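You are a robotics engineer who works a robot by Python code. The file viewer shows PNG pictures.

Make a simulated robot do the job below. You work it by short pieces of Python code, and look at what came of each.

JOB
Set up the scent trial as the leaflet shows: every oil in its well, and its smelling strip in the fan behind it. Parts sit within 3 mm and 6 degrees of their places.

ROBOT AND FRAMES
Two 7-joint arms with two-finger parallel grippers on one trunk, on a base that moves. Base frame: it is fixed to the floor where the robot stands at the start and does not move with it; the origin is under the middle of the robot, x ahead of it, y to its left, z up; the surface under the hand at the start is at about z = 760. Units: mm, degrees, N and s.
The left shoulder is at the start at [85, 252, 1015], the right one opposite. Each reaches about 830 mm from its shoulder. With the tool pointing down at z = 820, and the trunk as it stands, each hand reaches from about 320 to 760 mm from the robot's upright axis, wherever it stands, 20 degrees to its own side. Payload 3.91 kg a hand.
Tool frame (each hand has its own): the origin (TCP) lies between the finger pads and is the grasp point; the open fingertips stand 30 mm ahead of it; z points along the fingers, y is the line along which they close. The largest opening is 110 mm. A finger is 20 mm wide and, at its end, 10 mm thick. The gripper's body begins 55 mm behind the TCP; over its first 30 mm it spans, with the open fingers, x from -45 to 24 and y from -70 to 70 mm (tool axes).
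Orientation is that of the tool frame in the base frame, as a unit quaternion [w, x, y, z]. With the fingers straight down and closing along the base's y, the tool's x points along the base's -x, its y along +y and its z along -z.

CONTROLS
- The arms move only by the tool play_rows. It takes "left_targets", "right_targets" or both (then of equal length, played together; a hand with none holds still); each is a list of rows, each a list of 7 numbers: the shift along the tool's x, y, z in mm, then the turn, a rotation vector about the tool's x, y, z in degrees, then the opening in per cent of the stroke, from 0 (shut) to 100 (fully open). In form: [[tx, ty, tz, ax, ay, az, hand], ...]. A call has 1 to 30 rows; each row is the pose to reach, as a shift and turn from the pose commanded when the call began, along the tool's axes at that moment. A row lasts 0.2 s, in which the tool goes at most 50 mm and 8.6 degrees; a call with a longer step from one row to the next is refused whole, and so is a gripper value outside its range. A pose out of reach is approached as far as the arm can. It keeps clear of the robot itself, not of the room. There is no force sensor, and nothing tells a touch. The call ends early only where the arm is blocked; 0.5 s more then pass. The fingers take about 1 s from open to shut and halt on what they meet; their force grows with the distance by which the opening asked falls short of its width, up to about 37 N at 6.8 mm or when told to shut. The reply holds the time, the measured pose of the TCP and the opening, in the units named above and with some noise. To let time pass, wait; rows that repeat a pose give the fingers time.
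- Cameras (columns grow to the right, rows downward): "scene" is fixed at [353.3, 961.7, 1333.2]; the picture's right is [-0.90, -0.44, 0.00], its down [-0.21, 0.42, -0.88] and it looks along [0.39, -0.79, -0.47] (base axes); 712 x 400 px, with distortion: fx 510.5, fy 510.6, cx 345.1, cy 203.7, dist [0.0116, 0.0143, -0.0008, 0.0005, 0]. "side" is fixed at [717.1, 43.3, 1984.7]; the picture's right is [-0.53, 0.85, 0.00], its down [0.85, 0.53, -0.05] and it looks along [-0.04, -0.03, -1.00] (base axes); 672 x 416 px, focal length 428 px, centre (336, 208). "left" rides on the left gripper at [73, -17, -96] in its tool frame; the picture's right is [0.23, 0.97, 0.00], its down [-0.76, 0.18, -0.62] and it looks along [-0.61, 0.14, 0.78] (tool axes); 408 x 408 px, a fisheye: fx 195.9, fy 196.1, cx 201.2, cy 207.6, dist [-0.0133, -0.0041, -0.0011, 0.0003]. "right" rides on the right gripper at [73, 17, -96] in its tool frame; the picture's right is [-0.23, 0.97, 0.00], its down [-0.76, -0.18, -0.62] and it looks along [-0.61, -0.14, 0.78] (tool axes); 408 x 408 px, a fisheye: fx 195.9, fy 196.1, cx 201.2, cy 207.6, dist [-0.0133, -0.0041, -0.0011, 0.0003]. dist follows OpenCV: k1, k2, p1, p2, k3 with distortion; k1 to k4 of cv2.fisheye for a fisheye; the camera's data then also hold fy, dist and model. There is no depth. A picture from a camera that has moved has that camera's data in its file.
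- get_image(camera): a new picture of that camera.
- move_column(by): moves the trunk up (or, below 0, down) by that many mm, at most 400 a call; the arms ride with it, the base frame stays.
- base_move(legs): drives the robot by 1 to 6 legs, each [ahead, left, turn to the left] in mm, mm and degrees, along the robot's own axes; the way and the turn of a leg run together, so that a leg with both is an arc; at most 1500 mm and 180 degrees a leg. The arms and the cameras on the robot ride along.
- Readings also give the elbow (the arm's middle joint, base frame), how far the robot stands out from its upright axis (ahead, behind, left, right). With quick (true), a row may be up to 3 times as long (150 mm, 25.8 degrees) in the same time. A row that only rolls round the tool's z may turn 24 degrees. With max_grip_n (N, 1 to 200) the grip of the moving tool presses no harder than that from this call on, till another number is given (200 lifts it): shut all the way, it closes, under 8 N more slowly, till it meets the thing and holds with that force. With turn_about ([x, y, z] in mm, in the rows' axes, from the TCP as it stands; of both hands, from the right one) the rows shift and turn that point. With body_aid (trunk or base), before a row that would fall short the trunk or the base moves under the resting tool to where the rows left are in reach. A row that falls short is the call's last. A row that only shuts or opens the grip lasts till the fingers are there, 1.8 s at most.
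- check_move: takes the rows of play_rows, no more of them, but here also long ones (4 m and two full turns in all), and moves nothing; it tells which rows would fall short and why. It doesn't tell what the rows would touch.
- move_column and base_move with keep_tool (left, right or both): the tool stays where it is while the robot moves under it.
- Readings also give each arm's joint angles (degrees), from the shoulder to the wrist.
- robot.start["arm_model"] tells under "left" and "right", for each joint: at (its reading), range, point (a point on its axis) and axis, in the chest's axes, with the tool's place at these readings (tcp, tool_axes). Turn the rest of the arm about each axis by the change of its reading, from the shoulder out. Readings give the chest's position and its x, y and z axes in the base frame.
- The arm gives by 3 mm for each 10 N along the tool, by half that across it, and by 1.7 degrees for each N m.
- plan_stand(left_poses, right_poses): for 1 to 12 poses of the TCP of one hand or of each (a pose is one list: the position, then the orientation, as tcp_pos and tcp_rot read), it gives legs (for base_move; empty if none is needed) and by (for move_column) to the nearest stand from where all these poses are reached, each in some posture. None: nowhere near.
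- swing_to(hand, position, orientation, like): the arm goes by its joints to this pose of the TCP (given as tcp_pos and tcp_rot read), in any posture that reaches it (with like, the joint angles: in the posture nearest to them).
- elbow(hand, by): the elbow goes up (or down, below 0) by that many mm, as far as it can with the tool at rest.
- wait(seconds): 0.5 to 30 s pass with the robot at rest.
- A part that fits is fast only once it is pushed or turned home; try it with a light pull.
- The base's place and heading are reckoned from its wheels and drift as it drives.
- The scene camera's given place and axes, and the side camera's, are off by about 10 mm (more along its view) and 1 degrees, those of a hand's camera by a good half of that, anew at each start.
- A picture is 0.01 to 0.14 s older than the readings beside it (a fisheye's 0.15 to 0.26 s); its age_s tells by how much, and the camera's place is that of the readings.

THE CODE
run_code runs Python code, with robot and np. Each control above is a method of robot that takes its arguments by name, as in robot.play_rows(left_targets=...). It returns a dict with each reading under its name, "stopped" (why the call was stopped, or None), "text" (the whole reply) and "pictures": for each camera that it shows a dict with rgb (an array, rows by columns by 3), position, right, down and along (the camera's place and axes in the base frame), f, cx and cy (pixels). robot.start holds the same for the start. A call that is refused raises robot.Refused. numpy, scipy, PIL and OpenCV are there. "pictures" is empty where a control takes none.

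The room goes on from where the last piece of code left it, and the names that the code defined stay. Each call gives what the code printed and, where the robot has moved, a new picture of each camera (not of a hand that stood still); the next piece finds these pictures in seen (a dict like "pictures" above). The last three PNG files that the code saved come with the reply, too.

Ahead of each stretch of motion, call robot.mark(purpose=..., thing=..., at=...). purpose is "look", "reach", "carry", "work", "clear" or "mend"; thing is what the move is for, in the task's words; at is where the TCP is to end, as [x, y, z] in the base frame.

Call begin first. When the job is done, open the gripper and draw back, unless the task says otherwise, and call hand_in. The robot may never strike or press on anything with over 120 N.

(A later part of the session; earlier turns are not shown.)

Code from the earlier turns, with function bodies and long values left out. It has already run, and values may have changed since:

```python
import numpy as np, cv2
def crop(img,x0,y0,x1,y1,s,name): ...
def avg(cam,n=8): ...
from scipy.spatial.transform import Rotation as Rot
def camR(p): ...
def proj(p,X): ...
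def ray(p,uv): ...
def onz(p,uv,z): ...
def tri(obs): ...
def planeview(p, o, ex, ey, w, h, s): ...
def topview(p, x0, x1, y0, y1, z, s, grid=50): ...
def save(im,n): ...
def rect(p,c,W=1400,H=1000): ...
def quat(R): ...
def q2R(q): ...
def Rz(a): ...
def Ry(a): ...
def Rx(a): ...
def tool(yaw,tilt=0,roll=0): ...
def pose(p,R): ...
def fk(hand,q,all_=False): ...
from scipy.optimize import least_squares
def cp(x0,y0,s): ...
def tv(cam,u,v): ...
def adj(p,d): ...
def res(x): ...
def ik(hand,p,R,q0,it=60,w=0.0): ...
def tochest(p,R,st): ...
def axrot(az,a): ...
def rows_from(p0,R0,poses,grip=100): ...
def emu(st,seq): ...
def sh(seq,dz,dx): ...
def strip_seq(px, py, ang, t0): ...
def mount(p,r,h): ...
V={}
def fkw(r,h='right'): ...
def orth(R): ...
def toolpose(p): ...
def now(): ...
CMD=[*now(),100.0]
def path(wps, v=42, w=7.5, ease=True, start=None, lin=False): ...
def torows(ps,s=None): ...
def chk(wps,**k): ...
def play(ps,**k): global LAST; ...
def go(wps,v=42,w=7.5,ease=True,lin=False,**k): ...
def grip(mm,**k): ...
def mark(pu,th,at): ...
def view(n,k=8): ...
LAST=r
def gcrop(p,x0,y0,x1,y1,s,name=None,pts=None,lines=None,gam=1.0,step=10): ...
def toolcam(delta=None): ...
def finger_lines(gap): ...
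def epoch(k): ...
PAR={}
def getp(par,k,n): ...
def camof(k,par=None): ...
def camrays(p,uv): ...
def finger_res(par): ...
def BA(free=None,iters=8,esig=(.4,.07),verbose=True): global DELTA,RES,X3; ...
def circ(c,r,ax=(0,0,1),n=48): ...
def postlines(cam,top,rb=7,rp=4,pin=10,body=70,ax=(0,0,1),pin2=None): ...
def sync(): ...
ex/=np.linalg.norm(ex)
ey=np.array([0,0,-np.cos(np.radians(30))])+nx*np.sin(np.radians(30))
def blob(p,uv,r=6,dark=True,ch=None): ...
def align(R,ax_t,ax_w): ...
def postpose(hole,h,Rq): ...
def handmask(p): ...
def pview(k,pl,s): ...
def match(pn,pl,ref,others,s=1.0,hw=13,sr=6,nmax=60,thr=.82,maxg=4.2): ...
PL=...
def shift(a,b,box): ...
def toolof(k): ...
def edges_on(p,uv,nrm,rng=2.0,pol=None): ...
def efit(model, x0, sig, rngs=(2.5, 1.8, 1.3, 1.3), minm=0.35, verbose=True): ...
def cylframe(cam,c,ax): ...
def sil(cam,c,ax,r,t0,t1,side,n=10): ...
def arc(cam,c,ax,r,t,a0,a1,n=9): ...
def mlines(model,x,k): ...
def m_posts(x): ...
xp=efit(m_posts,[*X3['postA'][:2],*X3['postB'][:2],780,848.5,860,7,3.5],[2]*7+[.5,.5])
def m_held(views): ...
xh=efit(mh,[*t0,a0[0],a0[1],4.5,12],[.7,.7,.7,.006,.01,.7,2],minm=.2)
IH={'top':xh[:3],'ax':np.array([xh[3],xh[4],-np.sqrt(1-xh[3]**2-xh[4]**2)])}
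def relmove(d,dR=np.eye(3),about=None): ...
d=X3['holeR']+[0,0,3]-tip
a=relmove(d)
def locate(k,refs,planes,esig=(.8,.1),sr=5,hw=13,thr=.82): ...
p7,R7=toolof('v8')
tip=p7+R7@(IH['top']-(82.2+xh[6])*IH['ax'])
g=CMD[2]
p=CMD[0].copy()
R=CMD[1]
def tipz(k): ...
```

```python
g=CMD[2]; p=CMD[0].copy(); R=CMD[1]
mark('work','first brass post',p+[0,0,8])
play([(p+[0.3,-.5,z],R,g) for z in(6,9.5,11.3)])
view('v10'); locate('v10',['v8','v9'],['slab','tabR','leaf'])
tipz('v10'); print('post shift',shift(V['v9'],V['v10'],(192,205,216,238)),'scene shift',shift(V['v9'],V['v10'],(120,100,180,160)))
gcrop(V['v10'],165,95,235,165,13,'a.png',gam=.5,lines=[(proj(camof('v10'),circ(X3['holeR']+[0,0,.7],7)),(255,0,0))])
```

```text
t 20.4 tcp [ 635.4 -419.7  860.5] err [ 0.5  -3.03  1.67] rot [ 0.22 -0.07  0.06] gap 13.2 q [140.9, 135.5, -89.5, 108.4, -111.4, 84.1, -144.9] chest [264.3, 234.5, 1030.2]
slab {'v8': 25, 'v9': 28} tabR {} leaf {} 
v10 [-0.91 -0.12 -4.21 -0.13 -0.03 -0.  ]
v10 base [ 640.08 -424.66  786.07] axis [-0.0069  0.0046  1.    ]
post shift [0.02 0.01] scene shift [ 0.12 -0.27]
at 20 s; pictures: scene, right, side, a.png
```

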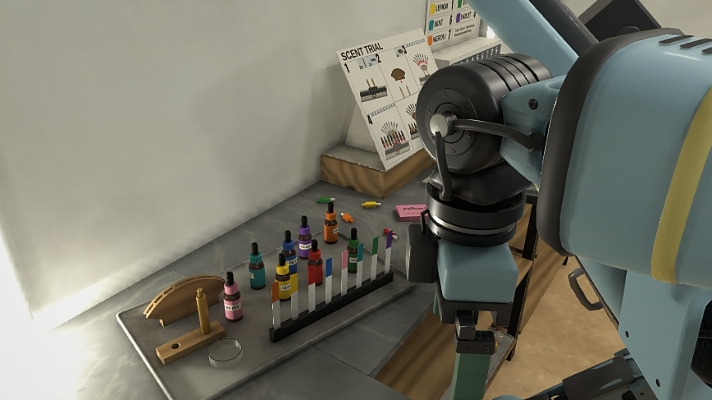

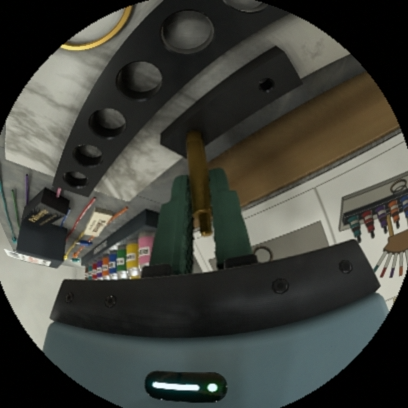

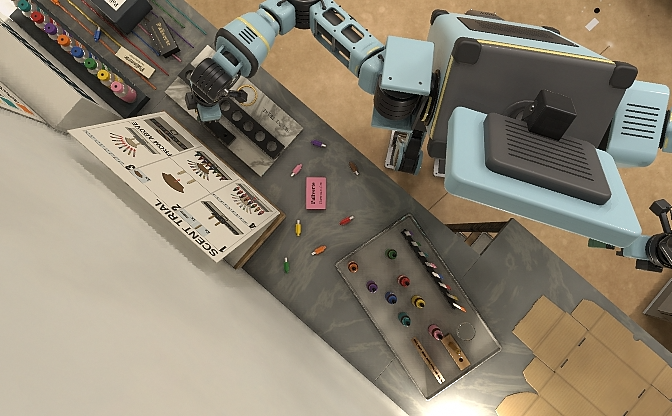

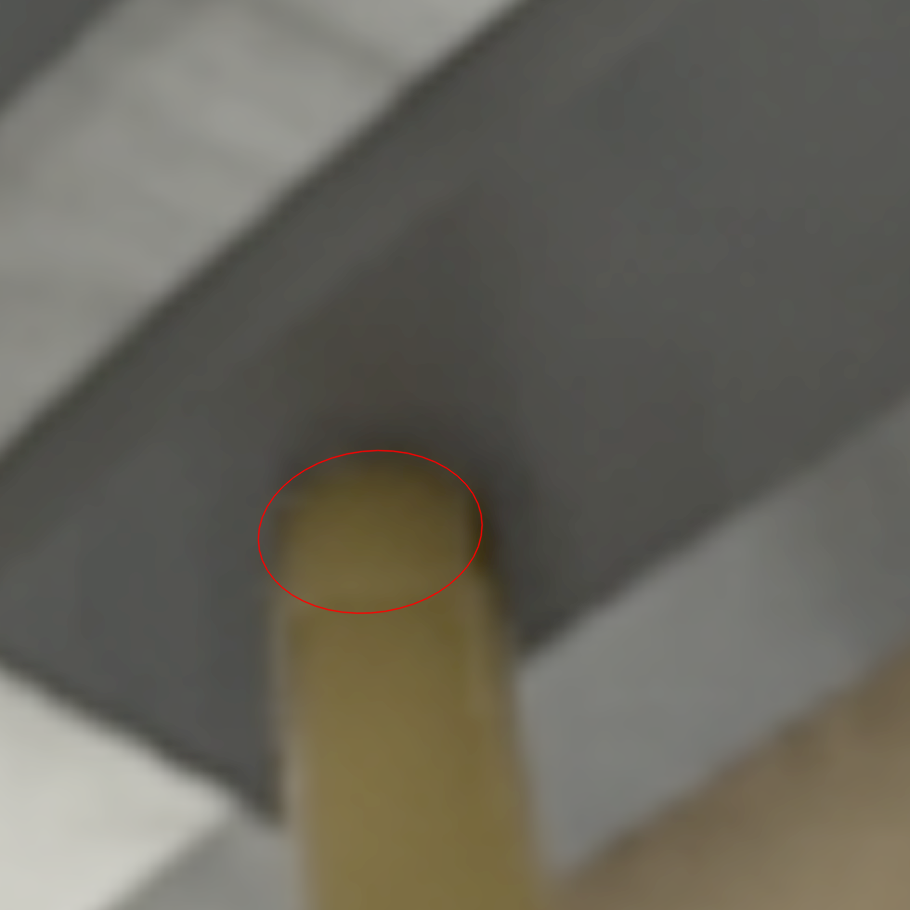

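```python
g=CMD[2]; p=CMD[0].copy(); R=CMD[1]; S10=avg('scene',3)
mark('work','first brass post',p+[0,0,0])
play([(p+[0,0,z],R,g) for z in(2,3.5)])
view('v11'); locate('v11',['v8','v9'],['slab','tabR','leaf'])
tipz('v11'); print('post shift',shift(V['v9'],V['v11'],(192,205,216,238)),'scene shift',shift(V['v9'],V['v11'],(120,100,180,160)))
print('left hand shift',shift(S10,avg('scene',3),(430,230,520,380)))
gcrop(V['v11'],165,95,235,165,13,'a.png',gam=.5,lines=[(proj(camof('v11'),circ(X3['holeR']+[0,0,.7],7)),(255,0,0))])
```

```text
t 21.1 tcp [ 635.1 -417.7  862.3] err [ 0.17 -1.04  0.  ] rot [ 0.09 -0.02  0.07] gap 13.2 q [140.5, 135.4, -89.1, 108.7, -111.4, 84.4, -144.6] chest [264.5, 234.2, 1030.1]
slab {'v8': 35, 'v9': 34} tabR {'v8': 21, 'v9': 17} leaf {'v8': 4, 'v9': 2} 
v11 [-0.63 -2.26 -0.75  0.01 -0.01 -0.1 ]
v11 base [ 639.78 -424.8   791.14] axis [-0.0056  0.0044  1.    ]
post shift [0.03 0.01] scene shift [ 0.89 -4.29]
left hand shift [-0.04 -0.14]
at 21 s; pictures: scene, side, a.png
```

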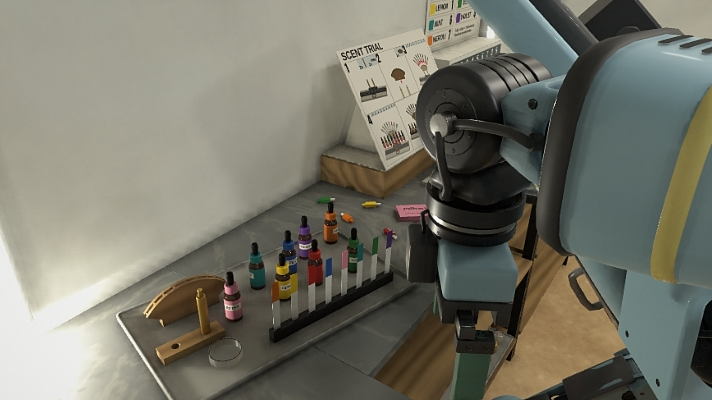

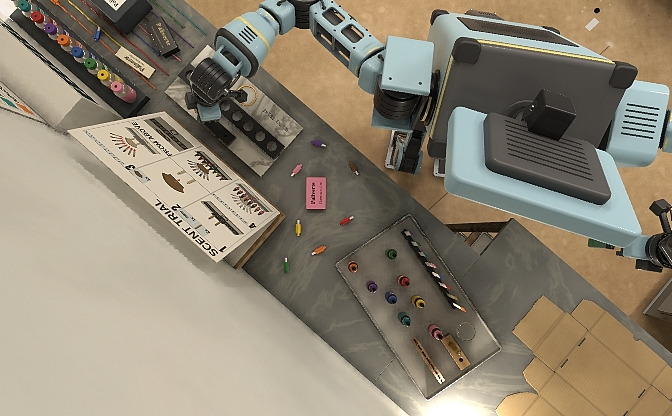

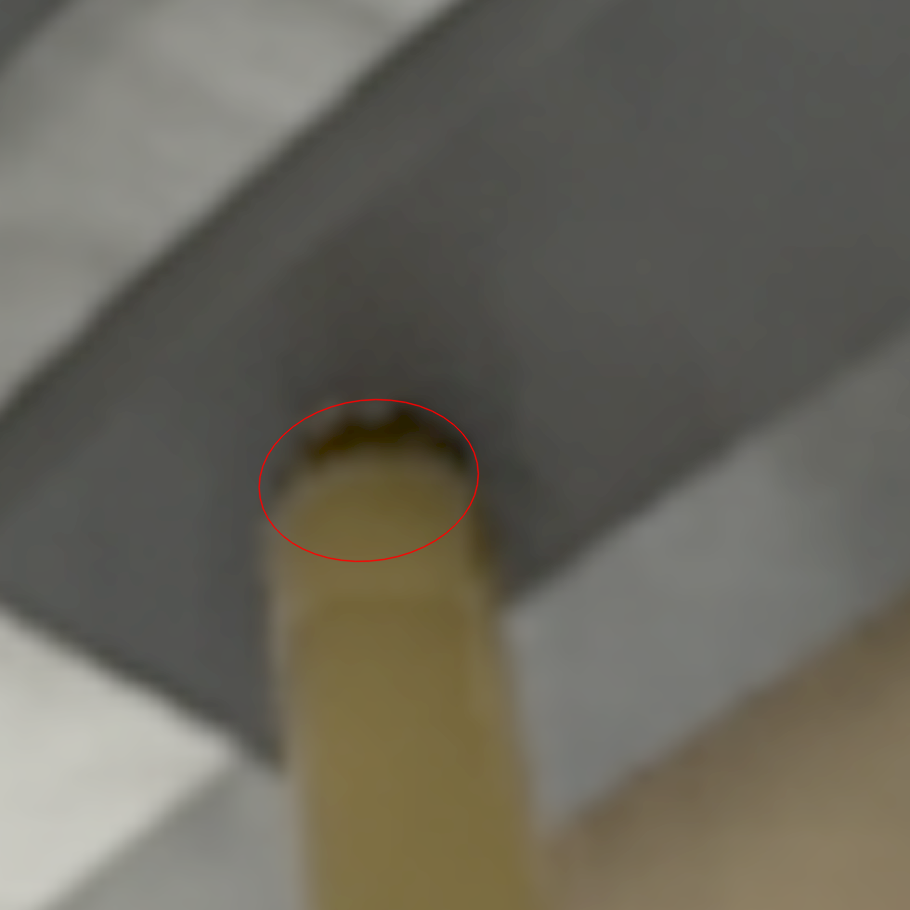

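```python
r=robot.wait(seconds=.5); print(r['t'],r['right_tcp_pos'],LAST['right_tcp_pos'],r['chest position'],r['right_joint angles'])
view('v12'); print(shift(V['v11'],V['v12'],(120,100,180,160)),V['v12']['position']-V['v11']['position'],V['v12']['age_s'])
locate('v12',['v8','v9'],['slab','tabR','leaf']); tipz('v12')
```

```text
21.6 [635.3, -418.3, 864.1] [635.3, -418.4, 864.0] [264.5, 234.2, 1030.1] [140.5, 135.4, -89.0, 108.7, -111.5, 84.4, -144.6]
[-0.06 -0.23] [0.  0.2 0. ] 0.194
slab {'v8': 32, 'v9': 31} tabR {'v8': 22, 'v9': 19} leaf {'v8': 4, 'v9': 1} 
v12 [-0.84 -2.16 -0.62 -0.04 -0.07 -0.02]
v12 base [ 639.79 -424.66  791.51] axis [-0.0066  0.0064  1.    ]
at 22 s; pictures: scene, side
```

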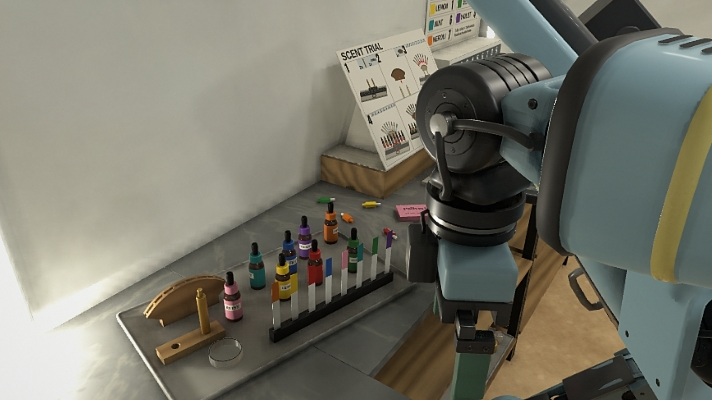

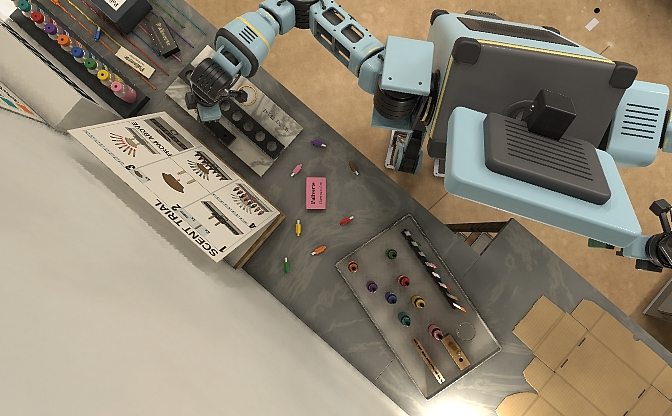

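```python
g=CMD[2]; p=CMD[0].copy(); R=CMD[1]
mark('mend','first brass post',p+[-.3,-1.2,8])
play([(p+[-.3,-1.2,z],R,g) for z in(4,8,8,8)])
view('v13'); locate('v13',['v7','v8','v12'],['slab','tabR','leaf']); tipz('v13')
print(toolof('v13')[0]-CMD[0])
# height of the block's top from its edges
FO=(X3['holeR']+X3['holeL'])/2; eb=X3['holeL']-X3['holeR']; eb[2]=0; eb/=np.linalg.norm(eb); ea=np.cross(eb,[0,0,1]); print(FO,np.degrees(np.arctan2(ea[1],ea[0])))
CAM={k:camof(k) for k in ['v5','v6','v9','v12','v13']}
def seg(a,b,n=12): return np.linspace(np.array(a,float),np.array(b,float),n)
def m_foot(x):
    c=x[:3]; a=Rz(x[3])@[1,0,0.]; b_=Rz(x[3])@[0,1,0.]; w,h=x[4],x[5]; out=[]
    for k,cam in CAM.items():
        out.append((k,cam,seg(c+a*w-b_*(h-30),c+a*w+b_*(h-4))))
        out.append((k,cam,seg(c-a*(w-3)-b_*h,c+a*(w-10)-b_*h,6)))
        out.append((k,cam,seg(c-a*w-b_*(h-6),c-a*w+b_*(h-4))))
        if k=='v5': out.append((k,cam,seg(c-a*(w-3)+b_*h,c+a*(w-3)+b_*h,6)))
    return out
x0=[*FO[:2],785.5,-10,17,61]
xf=efit(m_foot,x0,[1,1,2,1,2,2],minm=.1,rngs=(2,1.5,1.2,1.2))
save(np.vstack([gcrop(V['v5'],105,75,205,165,7,gam=.5,lines=mlines(m_foot,xf,'v5')),gcrop(V['v13'],155,25,315,150,4.375,gam=.5,lines=mlines(m_foot,xf,'v13'))]),'a.png')
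```

```text
t 22.5 tcp [ 635.5 -421.3  869.7] err [ 0.84 -3.44 -0.65] rot [0.27 0.22 0.01] gap 13.2 q [139.9, 134.8, -87.6, 108.0, -110.5, 85.3, -145.0] chest [264.4, 234.4, 1030.1]
slab {'v7': 32, 'v8': 31, 'v12': 30} tabR {'v7': 19, 'v8': 17, 'v12': 17} leaf {'v7': 5, 'v8': 5, 'v12': 4} 
v13 [-0.9  -0.34 -0.16 -0.01  0.   -0.01]
v13 base [ 639.71 -426.2   799.06] axis [-0.0013  0.0016  1.    ]
[-0.06922663 -3.7961541  -0.79921546]
[ 645.57037733 -389.77121628  785.59552785] -10.141780243842101
fit [ 645.08 -387.96  784.69  -10.62   17.41   61.99] sd [0.33 0.4  0.61 0.13 0.13 0.18] rms px 0.45
at 23 s; pictures: scene, right, side, a.png
```

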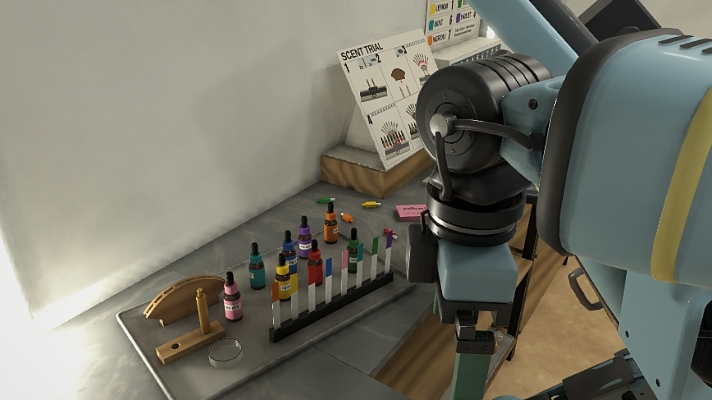

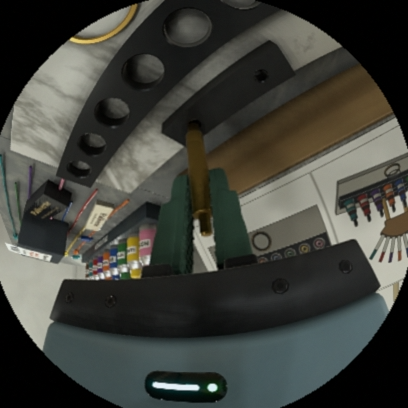

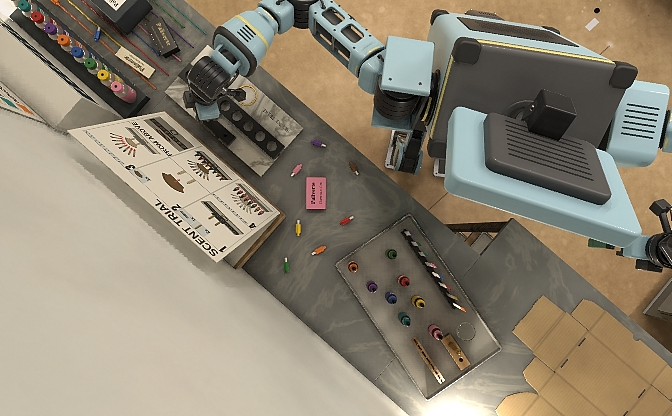

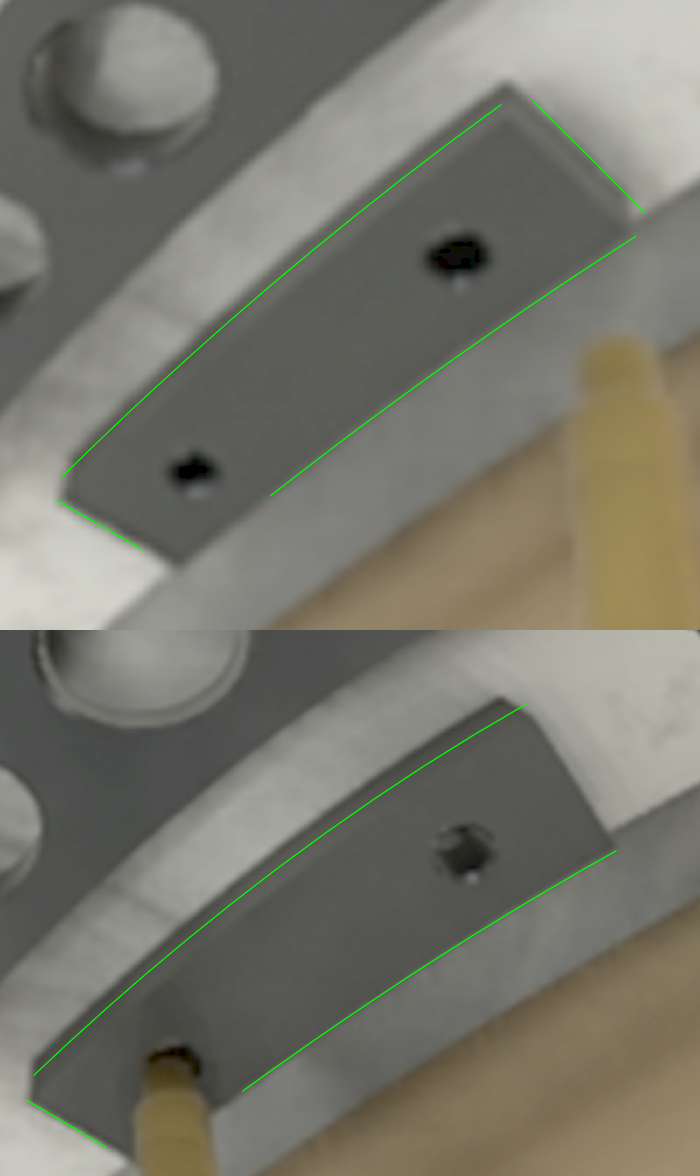

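```python
g=CMD[2]; p=CMD[0]+[.2,1.4,0]; R=CMD[1]; SEAT=p+[0,0,-14]
mark('work','first brass post',SEAT)
play([(p+[0,0,-z],R,g) for z in(.5,4,9,14,18,22,26,26)])
view('v14'); locate('v14',['v9','v12'],['slab','tabR','leaf']); tipz('v14')
print('post shift',shift(V['v9'],V['v14'],(192,205,216,238)),'scene shift',shift(V['v9'],V['v14'],(120,100,180,160)))
```

```text
t 24.4 tcp [ 635.2 -418.   855.6] err [ 0.35 -1.55 11.22] rot [-0.42 -0.17 -0.11] gap 13.2 q [139.9, 135.6, -89.7, 108.8, -111.7, 82.9, -144.1] chest [264.2, 235.6, 1025.3]
slab {'v9': 32, 'v12': 34} tabR {'v9': 20, 'v12': 21} leaf {'v9': 2, 'v12': 4} 
v14 [-0.39 -1.68 -0.25 -0.01 -0.03 -0.03]
v14 base [ 640.43 -425.13  784.98] axis [-0.0087  0.0136  0.9999]
post shift [ 0.02 -0.02] scene shift [-0.06 -0.34]
at 24 s; pictures: scene, right, side
```

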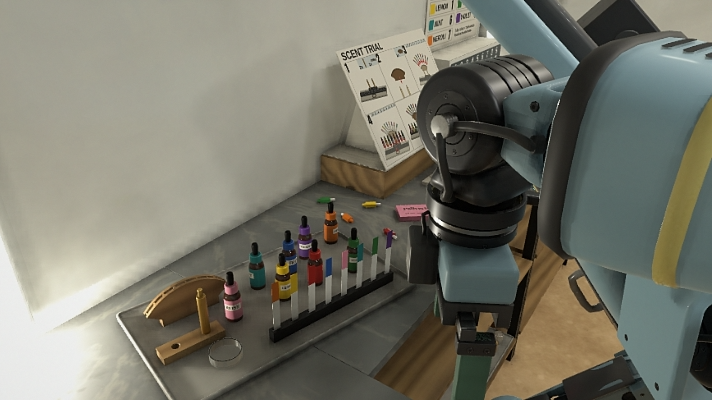

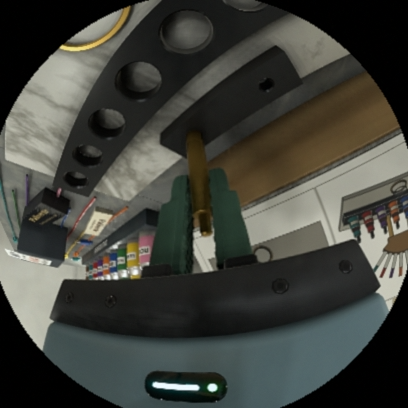

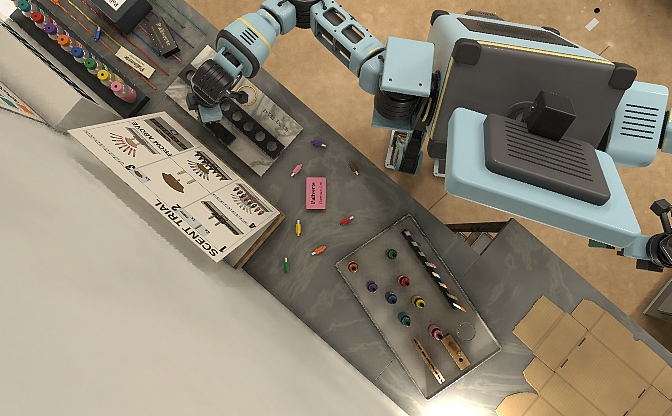

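```python
g=CMD[2]; R=CMD[1]
mark('work','first brass post',SEAT)
play([(SEAT+[0,0,z],R,g) for z in(-6,-2,0,1,1.7,1.7,1.7)])
view('v15'); locate('v15',['v9','v14'],['slab','tabR','leaf']); tipz('v15')
print('post shift',shift(V['v14'],V['v15'],(192,205,216,238)),'scene shift',shift(V['v14'],V['v15'],(120,100,180,160)),LAST['right_tcp_pos'])
```

```text
t 25.8 tcp [ 635.4 -420.   859.4] err [ 0.54 -3.47  1.36] rot [ 0.2   0.13 -0.05] gap 13.2 q [139.2, 135.3, -88.8, 108.3, -110.5, 83.4, -144.4] chest [264.4, 234.2, 1025.5]
slab {'v9': 38, 'v14': 38} tabR {'v9': 25, 'v14': 25} leaf {'v9': 2, 'v14': 2} 
v15 [-0.34 -0.71 -1.09  0.04 -0.02  0.01]
v15 base [ 640.34 -425.17  787.81] axis [-0.0032  0.0019  1.    ]
post shift [-0.03 -0.3 ] scene shift [ 0.31 -1.93] [634.6, -418.8, 858.9]
at 26 s; pictures: scene, right, side
```

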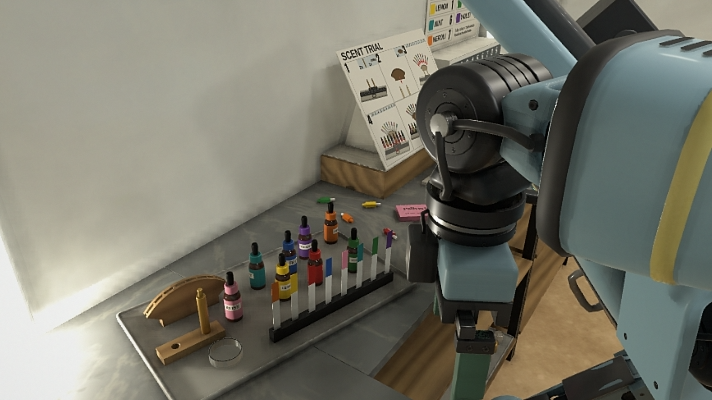

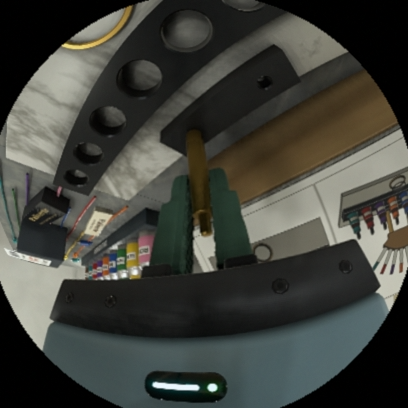

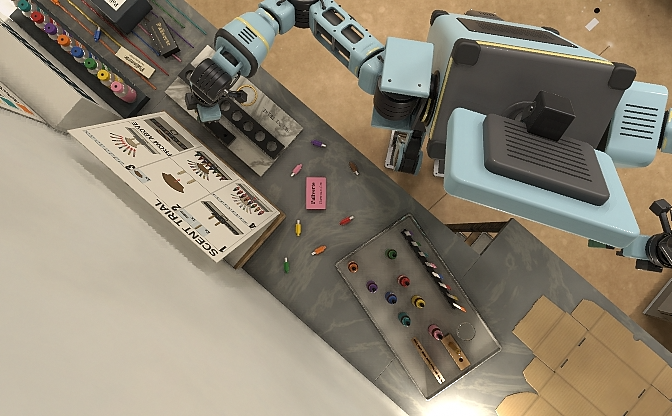

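```python
hl=X3['holeL']; ims=[]
for k in ['v5','v6','v7','v9','v13','v14']:
    c_=camof(k); u,v=np.meshgrid(np.linspace(-13,13,260),np.linspace(-13,13,260))
    uv=proj(c_,hl+u[...,None]*-eb+v[...,None]*-ea).astype(np.float32)
    im=cv2.remap(V[k]['f32'],uv[...,0],uv[...,1],cv2.INTER_CUBIC); ims.append(np.clip(im*3.2,0,255).astype(np.uint8))
save(np.vstack([np.hstack(ims[:3]),np.hstack(ims[3:])]),'a.png')
exl=ex; 
a=planeview(camof('side'),X3['LTL']+ey*25,ex,ey,160,150,5); b_=planeview(camof('scene'),X3['LTL']+ey*25,ex,ey,160,150,5)
save(np.hstack([a,b_]),'b.png')
gcrop(avg('scene',6),145,320,235,375,12,'c.png')
```

```text
at 26 s; pictures: a.png, b.png, c.png
```

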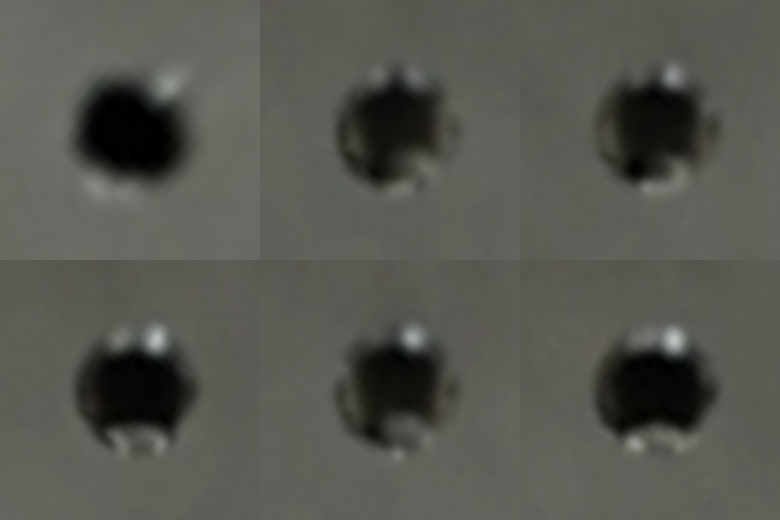

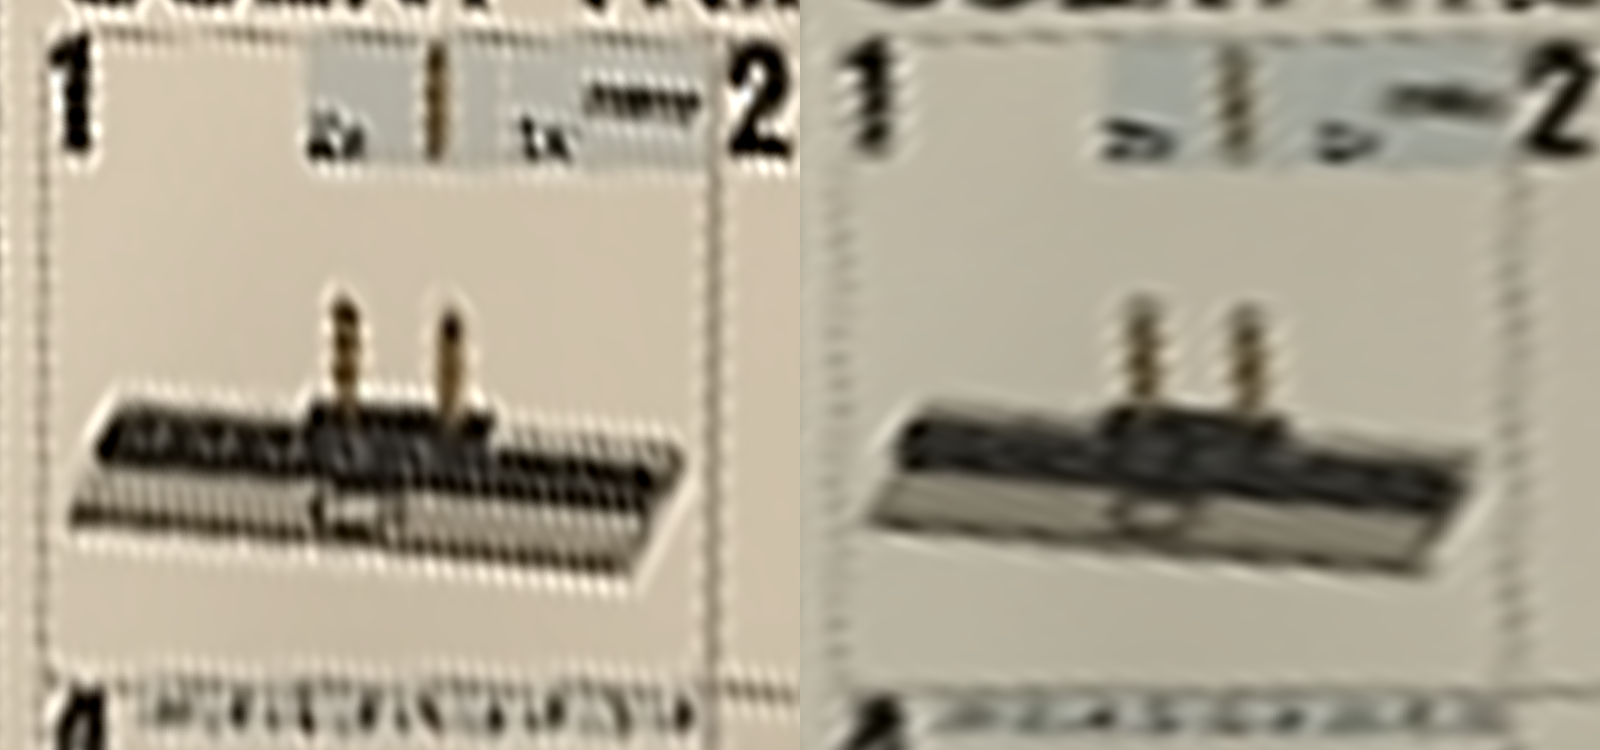

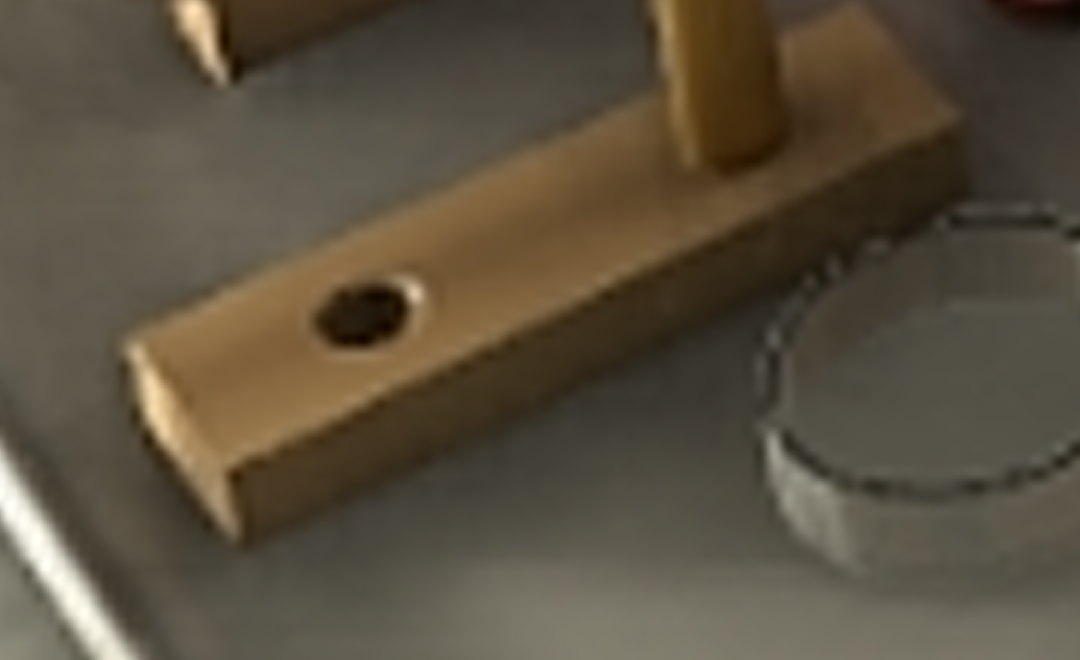

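```python
g=CMD[2]; R=CMD[1]
mark('mend','first brass post',SEAT)
play([(SEAT+[0,0,z],R,g) for z in(8,14,8,3,-2,-6,-10,-10,-5,-2)])
view('v16'); locate('v16',['v9','v14'],['slab','tabR']); tipz('v16')
mark('work','first brass post',SEAT+[0,0,4])
play([(SEAT+[0,0,z],R,g) for z in(-2,-2,-1,1,3,5,5,5)],max_grip_n=1.5)
view('v17'); locate('v17',['v9','v12'],['slab','tabR']); tipz('v17')
print('post shift',shift(V['v16'],V['v17'],(196,212,214,238)),'scene shift',shift(V['v16'],V['v17'],(120,100,180,160)),LAST['right_tcp_pos'])
save(np.hstack([gcrop(V[k],170,105,230,250,8,gam=.55) for k in['v16','v17']]),'a.png')
```

```text
t 28.0 tcp [ 635.6 -418.4  855.7] err [ 0.73 -1.92  1.37] rot [-0.16 -0.03  0.04] gap 13.2 q [139.8, 135.6, -90.2, 108.7, -111.6, 82.7, -144.2] chest [263.8, 234.9, 1030.1]
slab {'v9': 33, 'v14': 32} tabR {'v9': 21, 'v14': 20} 
v16 [-0.7  -1.51 -0.24  0.05  0.03 -0.04]
v16 base [ 640.2  -424.88  784.94] axis [-0.0052  0.008   1.    ]
t 29.7 tcp [ 634.3 -417.1  861.7] err [-0.5  -0.58  0.4 ] rot [-0.2   0.25 -0.07] gap 13.9 q [139.8, 135.3, -88.8, 108.9, -111.3, 84.3, -144.2] chest [265.1, 234.4, 1027.7]
slab {'v9': 37, 'v12': 38} tabR {'v9': 7, 'v12': 16} 
v17 [-0.11 -2.06  0.59 -0.05 -0.06  0.04]
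v17 base [ 639.51 -424.28  792.04] axis [-0.0019  0.0105  0.9999]
post shift [-0.61 -6.05] scene shift [ 1.19 -4.66] [634.0, -416.4, 864.1]
at 30 s; pictures: scene, right, side, a.png
```

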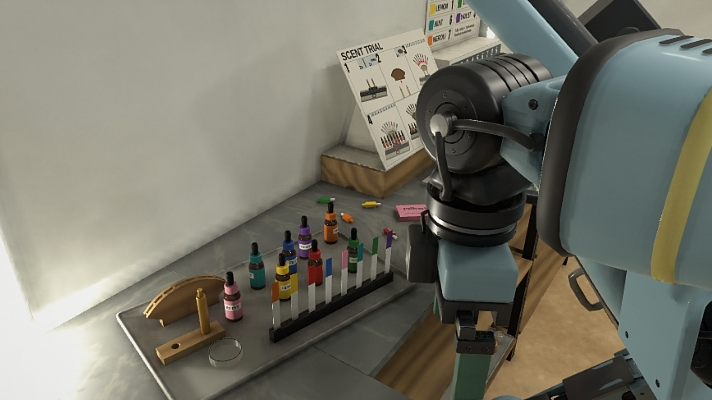

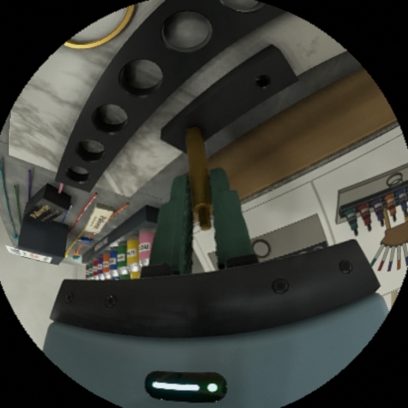

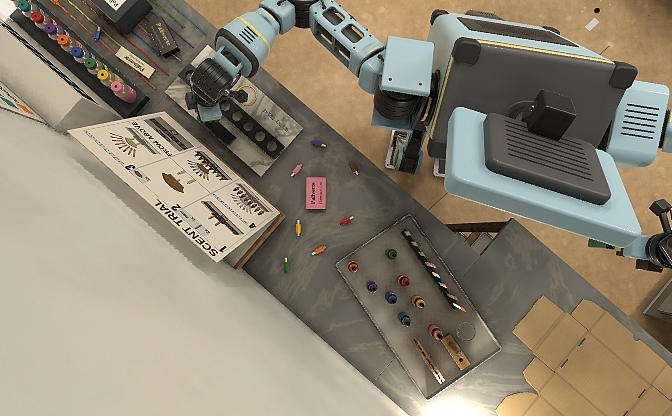

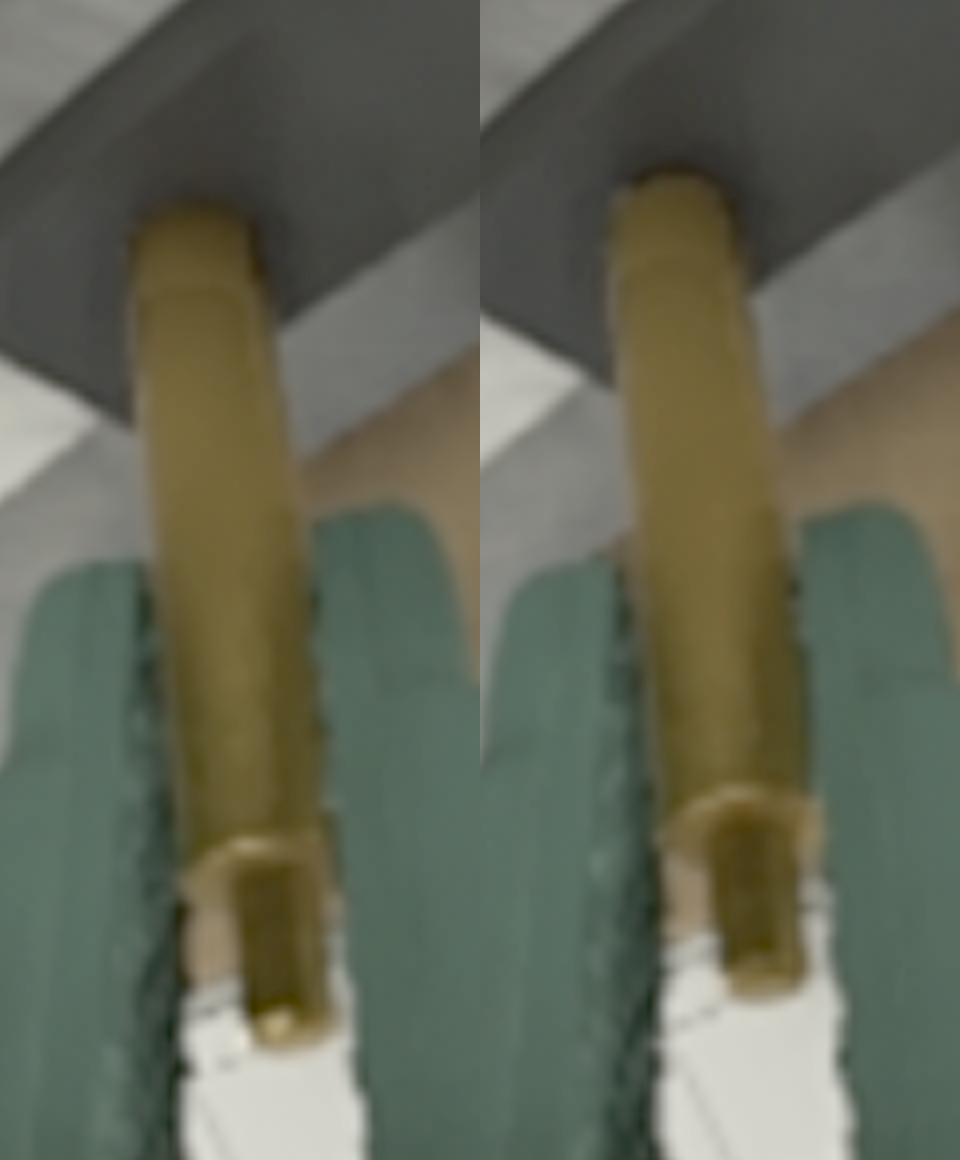

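```python
def m_stand(ks):
    cams={k:camof(k) for k in ks}
    def m(x):
        c=x[:3]; ax=np.array([x[3],x[4],1.]); ax/=np.linalg.norm(ax); r=6.7; out=[]
        for k,cam in cams.items():
            for s in(-1,1):
                out.append((k,cam,sil(cam,c,ax,r,5,33,s))); out.append((k,cam,sil(cam,c,ax,3.55,76,80.5,s,4)))
            out.append((k,cam,arc(cam,c,ax,r,69.8,-50,50))); out.append((k,cam,arc(cam,c,ax,3.55,82.2,130,230,5))); out.append((k,cam,arc(cam,c,ax,r,0,-60,60)))
        return out
    return m
ims=[]
for k,z in [('v16',785),('v17',787)]:
    m=m_stand([k]); x=efit(m,[640,-424.8,z,0,0],[.3,.3,3,.01,.01],minm=.2,rngs=(3,2,1.3,1.3)); ims.append(gcrop(V[k],170,105,230,250,8,gam=.55,lines=mlines(m,x,k)))
save(np.hstack(ims),'a.png')
```

```text
fit [ 6.4004e+02 -4.2532e+02  7.8608e+02 -2.0000e-02  3.0000e-02] sd [0.21 0.28 0.37 0.01 0.01] rms px 0.49
fit [ 6.3951e+02 -4.2445e+02  7.8794e+02  1.0000e-02  0.0000e+00] sd [0.27 0.29 0.41 0.01 0.01] rms px 0.49
at 30 s; pictures: a.png
```

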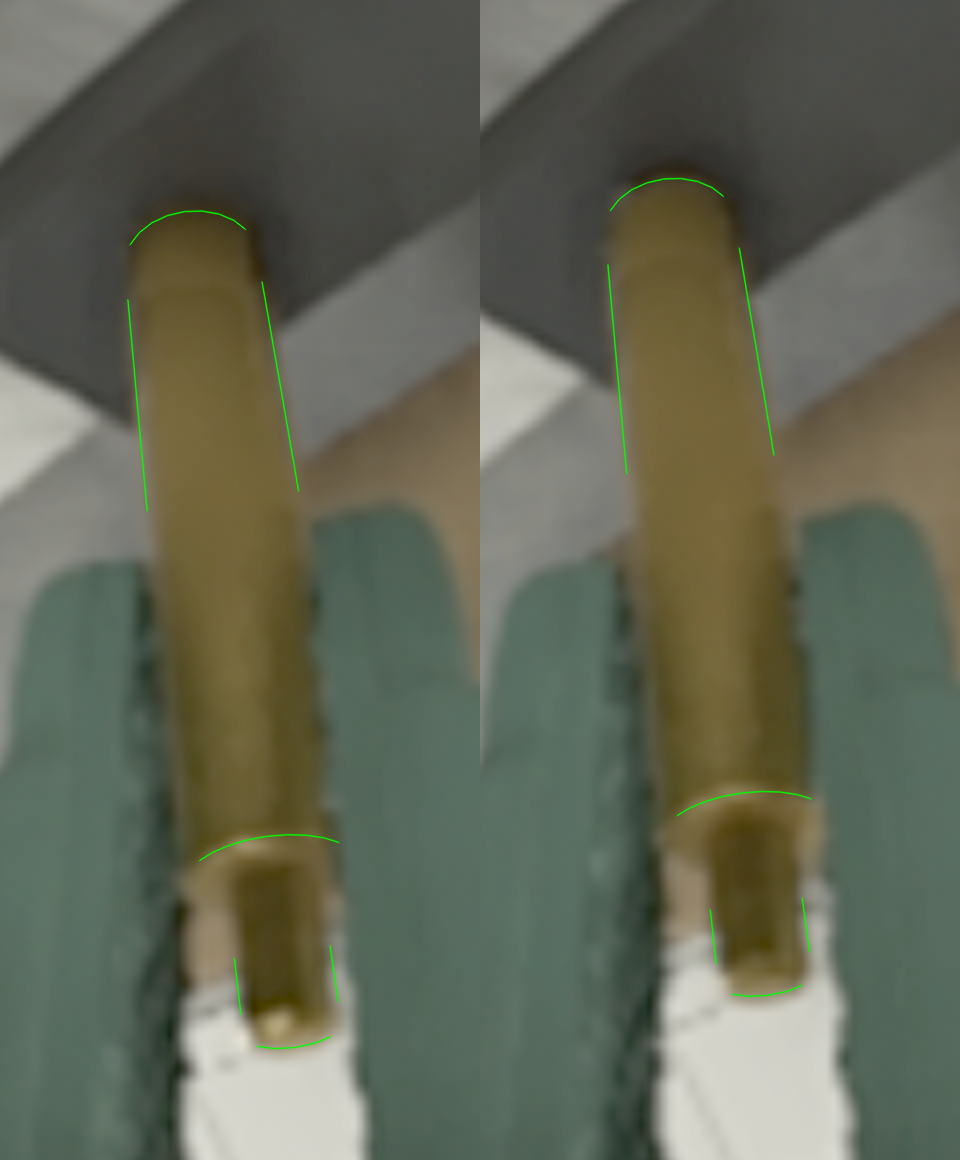

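```python
mark('clear','first brass post',CMD[0])
play([(CMD[0],CMD[1],30/1.1)]*2,max_grip_n=200)
view('v18')
print('post top shift',shift(V['v17'],V['v18'],(198,208,212,234)),'post base shift',shift(V['v17'],V['v18'],(182,120,208,145)),'scene shift',shift(V['v17'],V['v18'],(120,100,180,160)))
locate('v18',['v9','v17'],['slab','tabR'])
m=m_stand(['v18']); x=efit(m,[640,-424.8,786,0,0],[.3,.3,3,.01,.01],minm=.2,rngs=(3,2,1.3,1.3))
save(np.hstack([gcrop(V[k],170,105,230,250,8,gam=.55) for k in['v17','v18']]),'a.png')
```

```text
t 30.5 tcp [ 635.6 -417.5  864.6] err [ 0.75 -0.97  3.25] rot [-0.05 -0.31  0.07] gap 29.7 q [140.0, 135.5, -88.8, 108.9, -111.1, 84.0, -144.3] chest [265.0, 234.5, 1027.7]
post top shift [-0.32 -1.98] post base shift [-1.06  0.11] scene shift [-1.02  0.3 ]
slab {'v9': 33, 'v17': 34} tabR {'v9': 18, 'v17': 16} 
v18 [-0.98 -1.64 -2.22  0.03  0.08 -0.07]
fit [ 6.3960e+02 -4.2468e+02  7.8634e+02  0.0000e+00  1.0000e-02] sd [0.27 0.26 0.44 0.01 0.01] rms px 0.53
at 31 s; pictures: scene, right, side, a.png
```

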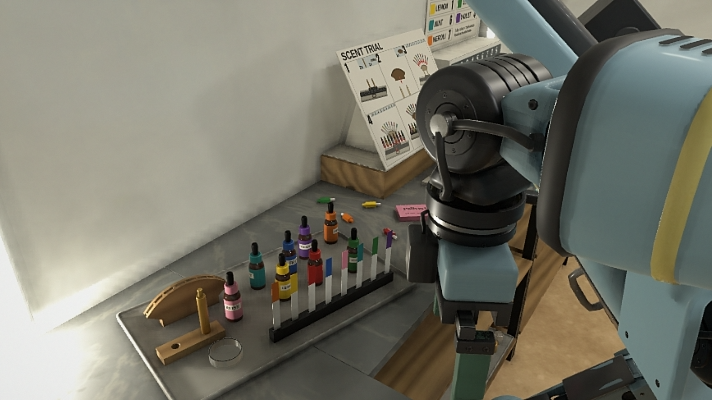

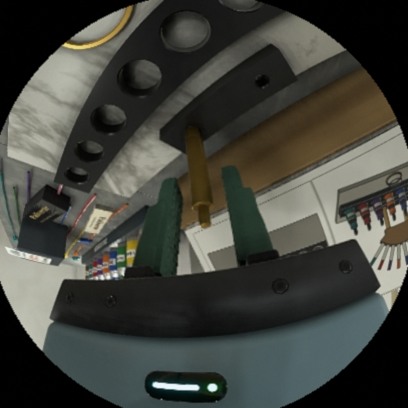

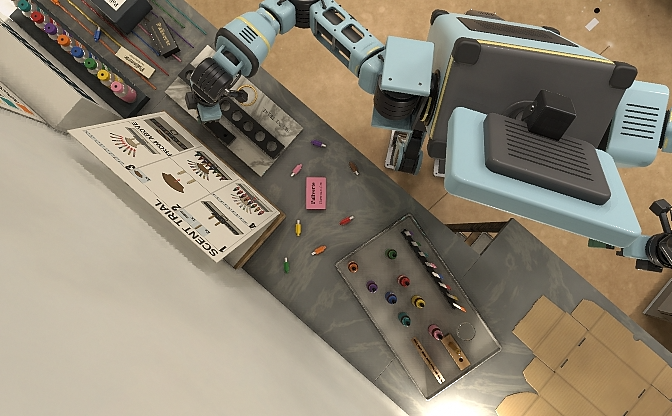

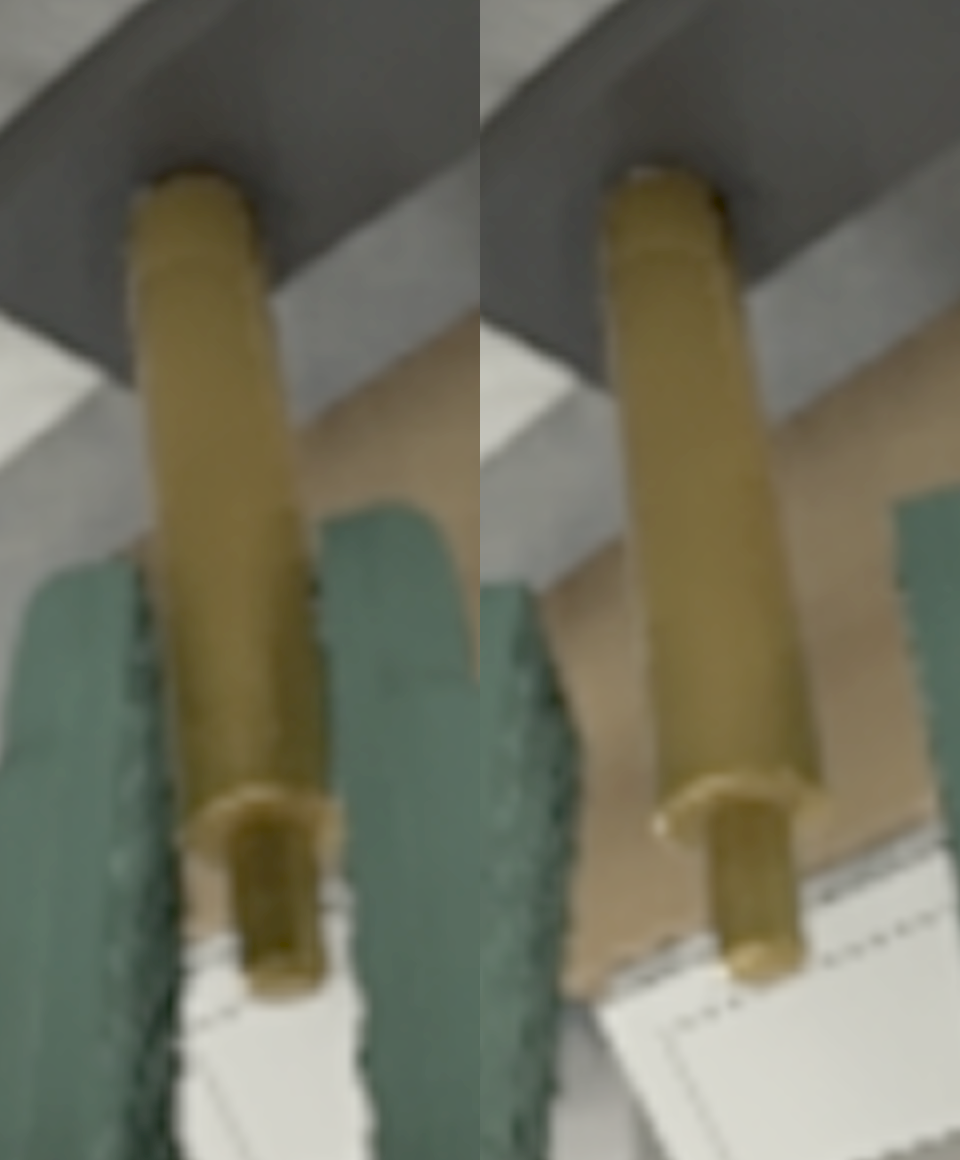

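```python
LOG=[]
def applyD(w,t,c):
    Rd=Rot.from_rotvec(w).as_matrix(); f=lambda p:c+Rd@(p-c)+t
    CMD[0],CMD[1]=f(CMD[0]),Rd@CMD[1]
    for e in LOG: e[0],e[1]=f(e[0]),Rd@e[1]
def logfree(k=None,fit=True):
    p,R=toolof(k) if k else now(); LOG.append([CMD[0].copy(),CMD[1].copy(),p,R])
    if not fit: return
    c=CMD[0].copy(); L=LOG[-14:]
    def f(x): return np.concatenate([np.r_[(c+Rot.from_rotvec(x[:3]).apply(e[0]-c)+x[3:]-e[2])/1.2,(Rot.from_rotvec(x[:3])*Rot.from_matrix(e[1]@e[3].T)).as_rotvec()/np.radians(.2)] for e in L])
    x=least_squares(f,np.zeros(6),loss='soft_l1').x; applyD(x[:3],x[3:],c); print('chain fix',np.degrees(x[:3]).round(2),x[3:].round(1),'left',(p-CMD[0]).round(1))
applyD(np.radians([.13,.05,0]),np.array([0,-2,.2]),CMD[0].copy())
LOG+= [[CMD[0].copy(),CMD[1].copy(),CMD[0].copy(),CMD[1].copy()] for i in range(2)]
def go2(wps,settle=1,v=46,w=7.8,tail=None,pre=None,**k):
    # pre: slow rows first; tail: slow last stretch (p,R,grip,v)
    ps=list(pre or []); st=list(ps[-1]) if ps else None
    ps+=path(wps,v,w,start=st)
    if tail: ps+=path([tail[:3]],tail[3],w,ease=False,start=list(ps[-1]))
    n=max(1,int(np.ceil(len(ps)/30))); t=robot.check_move(right_targets=torows(ps[::-1][::n][::-1]))['text']
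    if 'every row' not in t: print('NOT MOVED',len(ps),t[:400]); return None
    return play(ps+[ps[-1]]*settle,**k)
p=CMD[0].copy(); R=CMD[1]
PB=np.array([xp[2],xp[3],835.]); Rp=tool(35,15); gp=PB-Rp[:,2]*17
mark('clear','first brass post',p+[-8,8,45])
play(path([(p+[-8,8,45],R,34)],v=25,ease=False))
mark('reach','second brass post',gp)
go2([([670,-220,945],tool(-25,22)),([750,0,950],tool(-5,20)),([800,300,950],tool(20,17)),(gp+[-4,-3,55],Rp,34)],tail=(gp,Rp,32,20))
view('v19'); logfree()
cv_=camof('v19')
gcrop(V['v19'],110,80,290,280,6,'a.png',lines=postlines(cv_,[xp[2],xp[3],860.2],rp=3.5,pin=12.4),gam=.7)
```

```text
t 31.5 tcp [ 627.2 -411.2  907.1] err [ 0.31 -0.7   0.57] rot [-0.3  -0.06 -0.1 ] gap 33.8 q [138.0, 134.6, -81.2, 110.0, -108.0, 90.1, -144.2] chest [265.3, 234.2, 1029.1]
t 37.0 tcp [822.  489.2 848.9] err [ 1.31  0.74 -2.48] rot [-0.34  0.15  0.13] gap 31.9 q [123.8, -2.9, -83.7, 48.3, -104.2, 82.5, -141.6] chest [264.7, 234.1, 1028.8]
chain fix [-0.13  0.05 -0.03] [ 0.7  0.2 -2.3] left [ 0.6  0.6 -0.2]
at 37 s; pictures: scene, right, side, a.png
```

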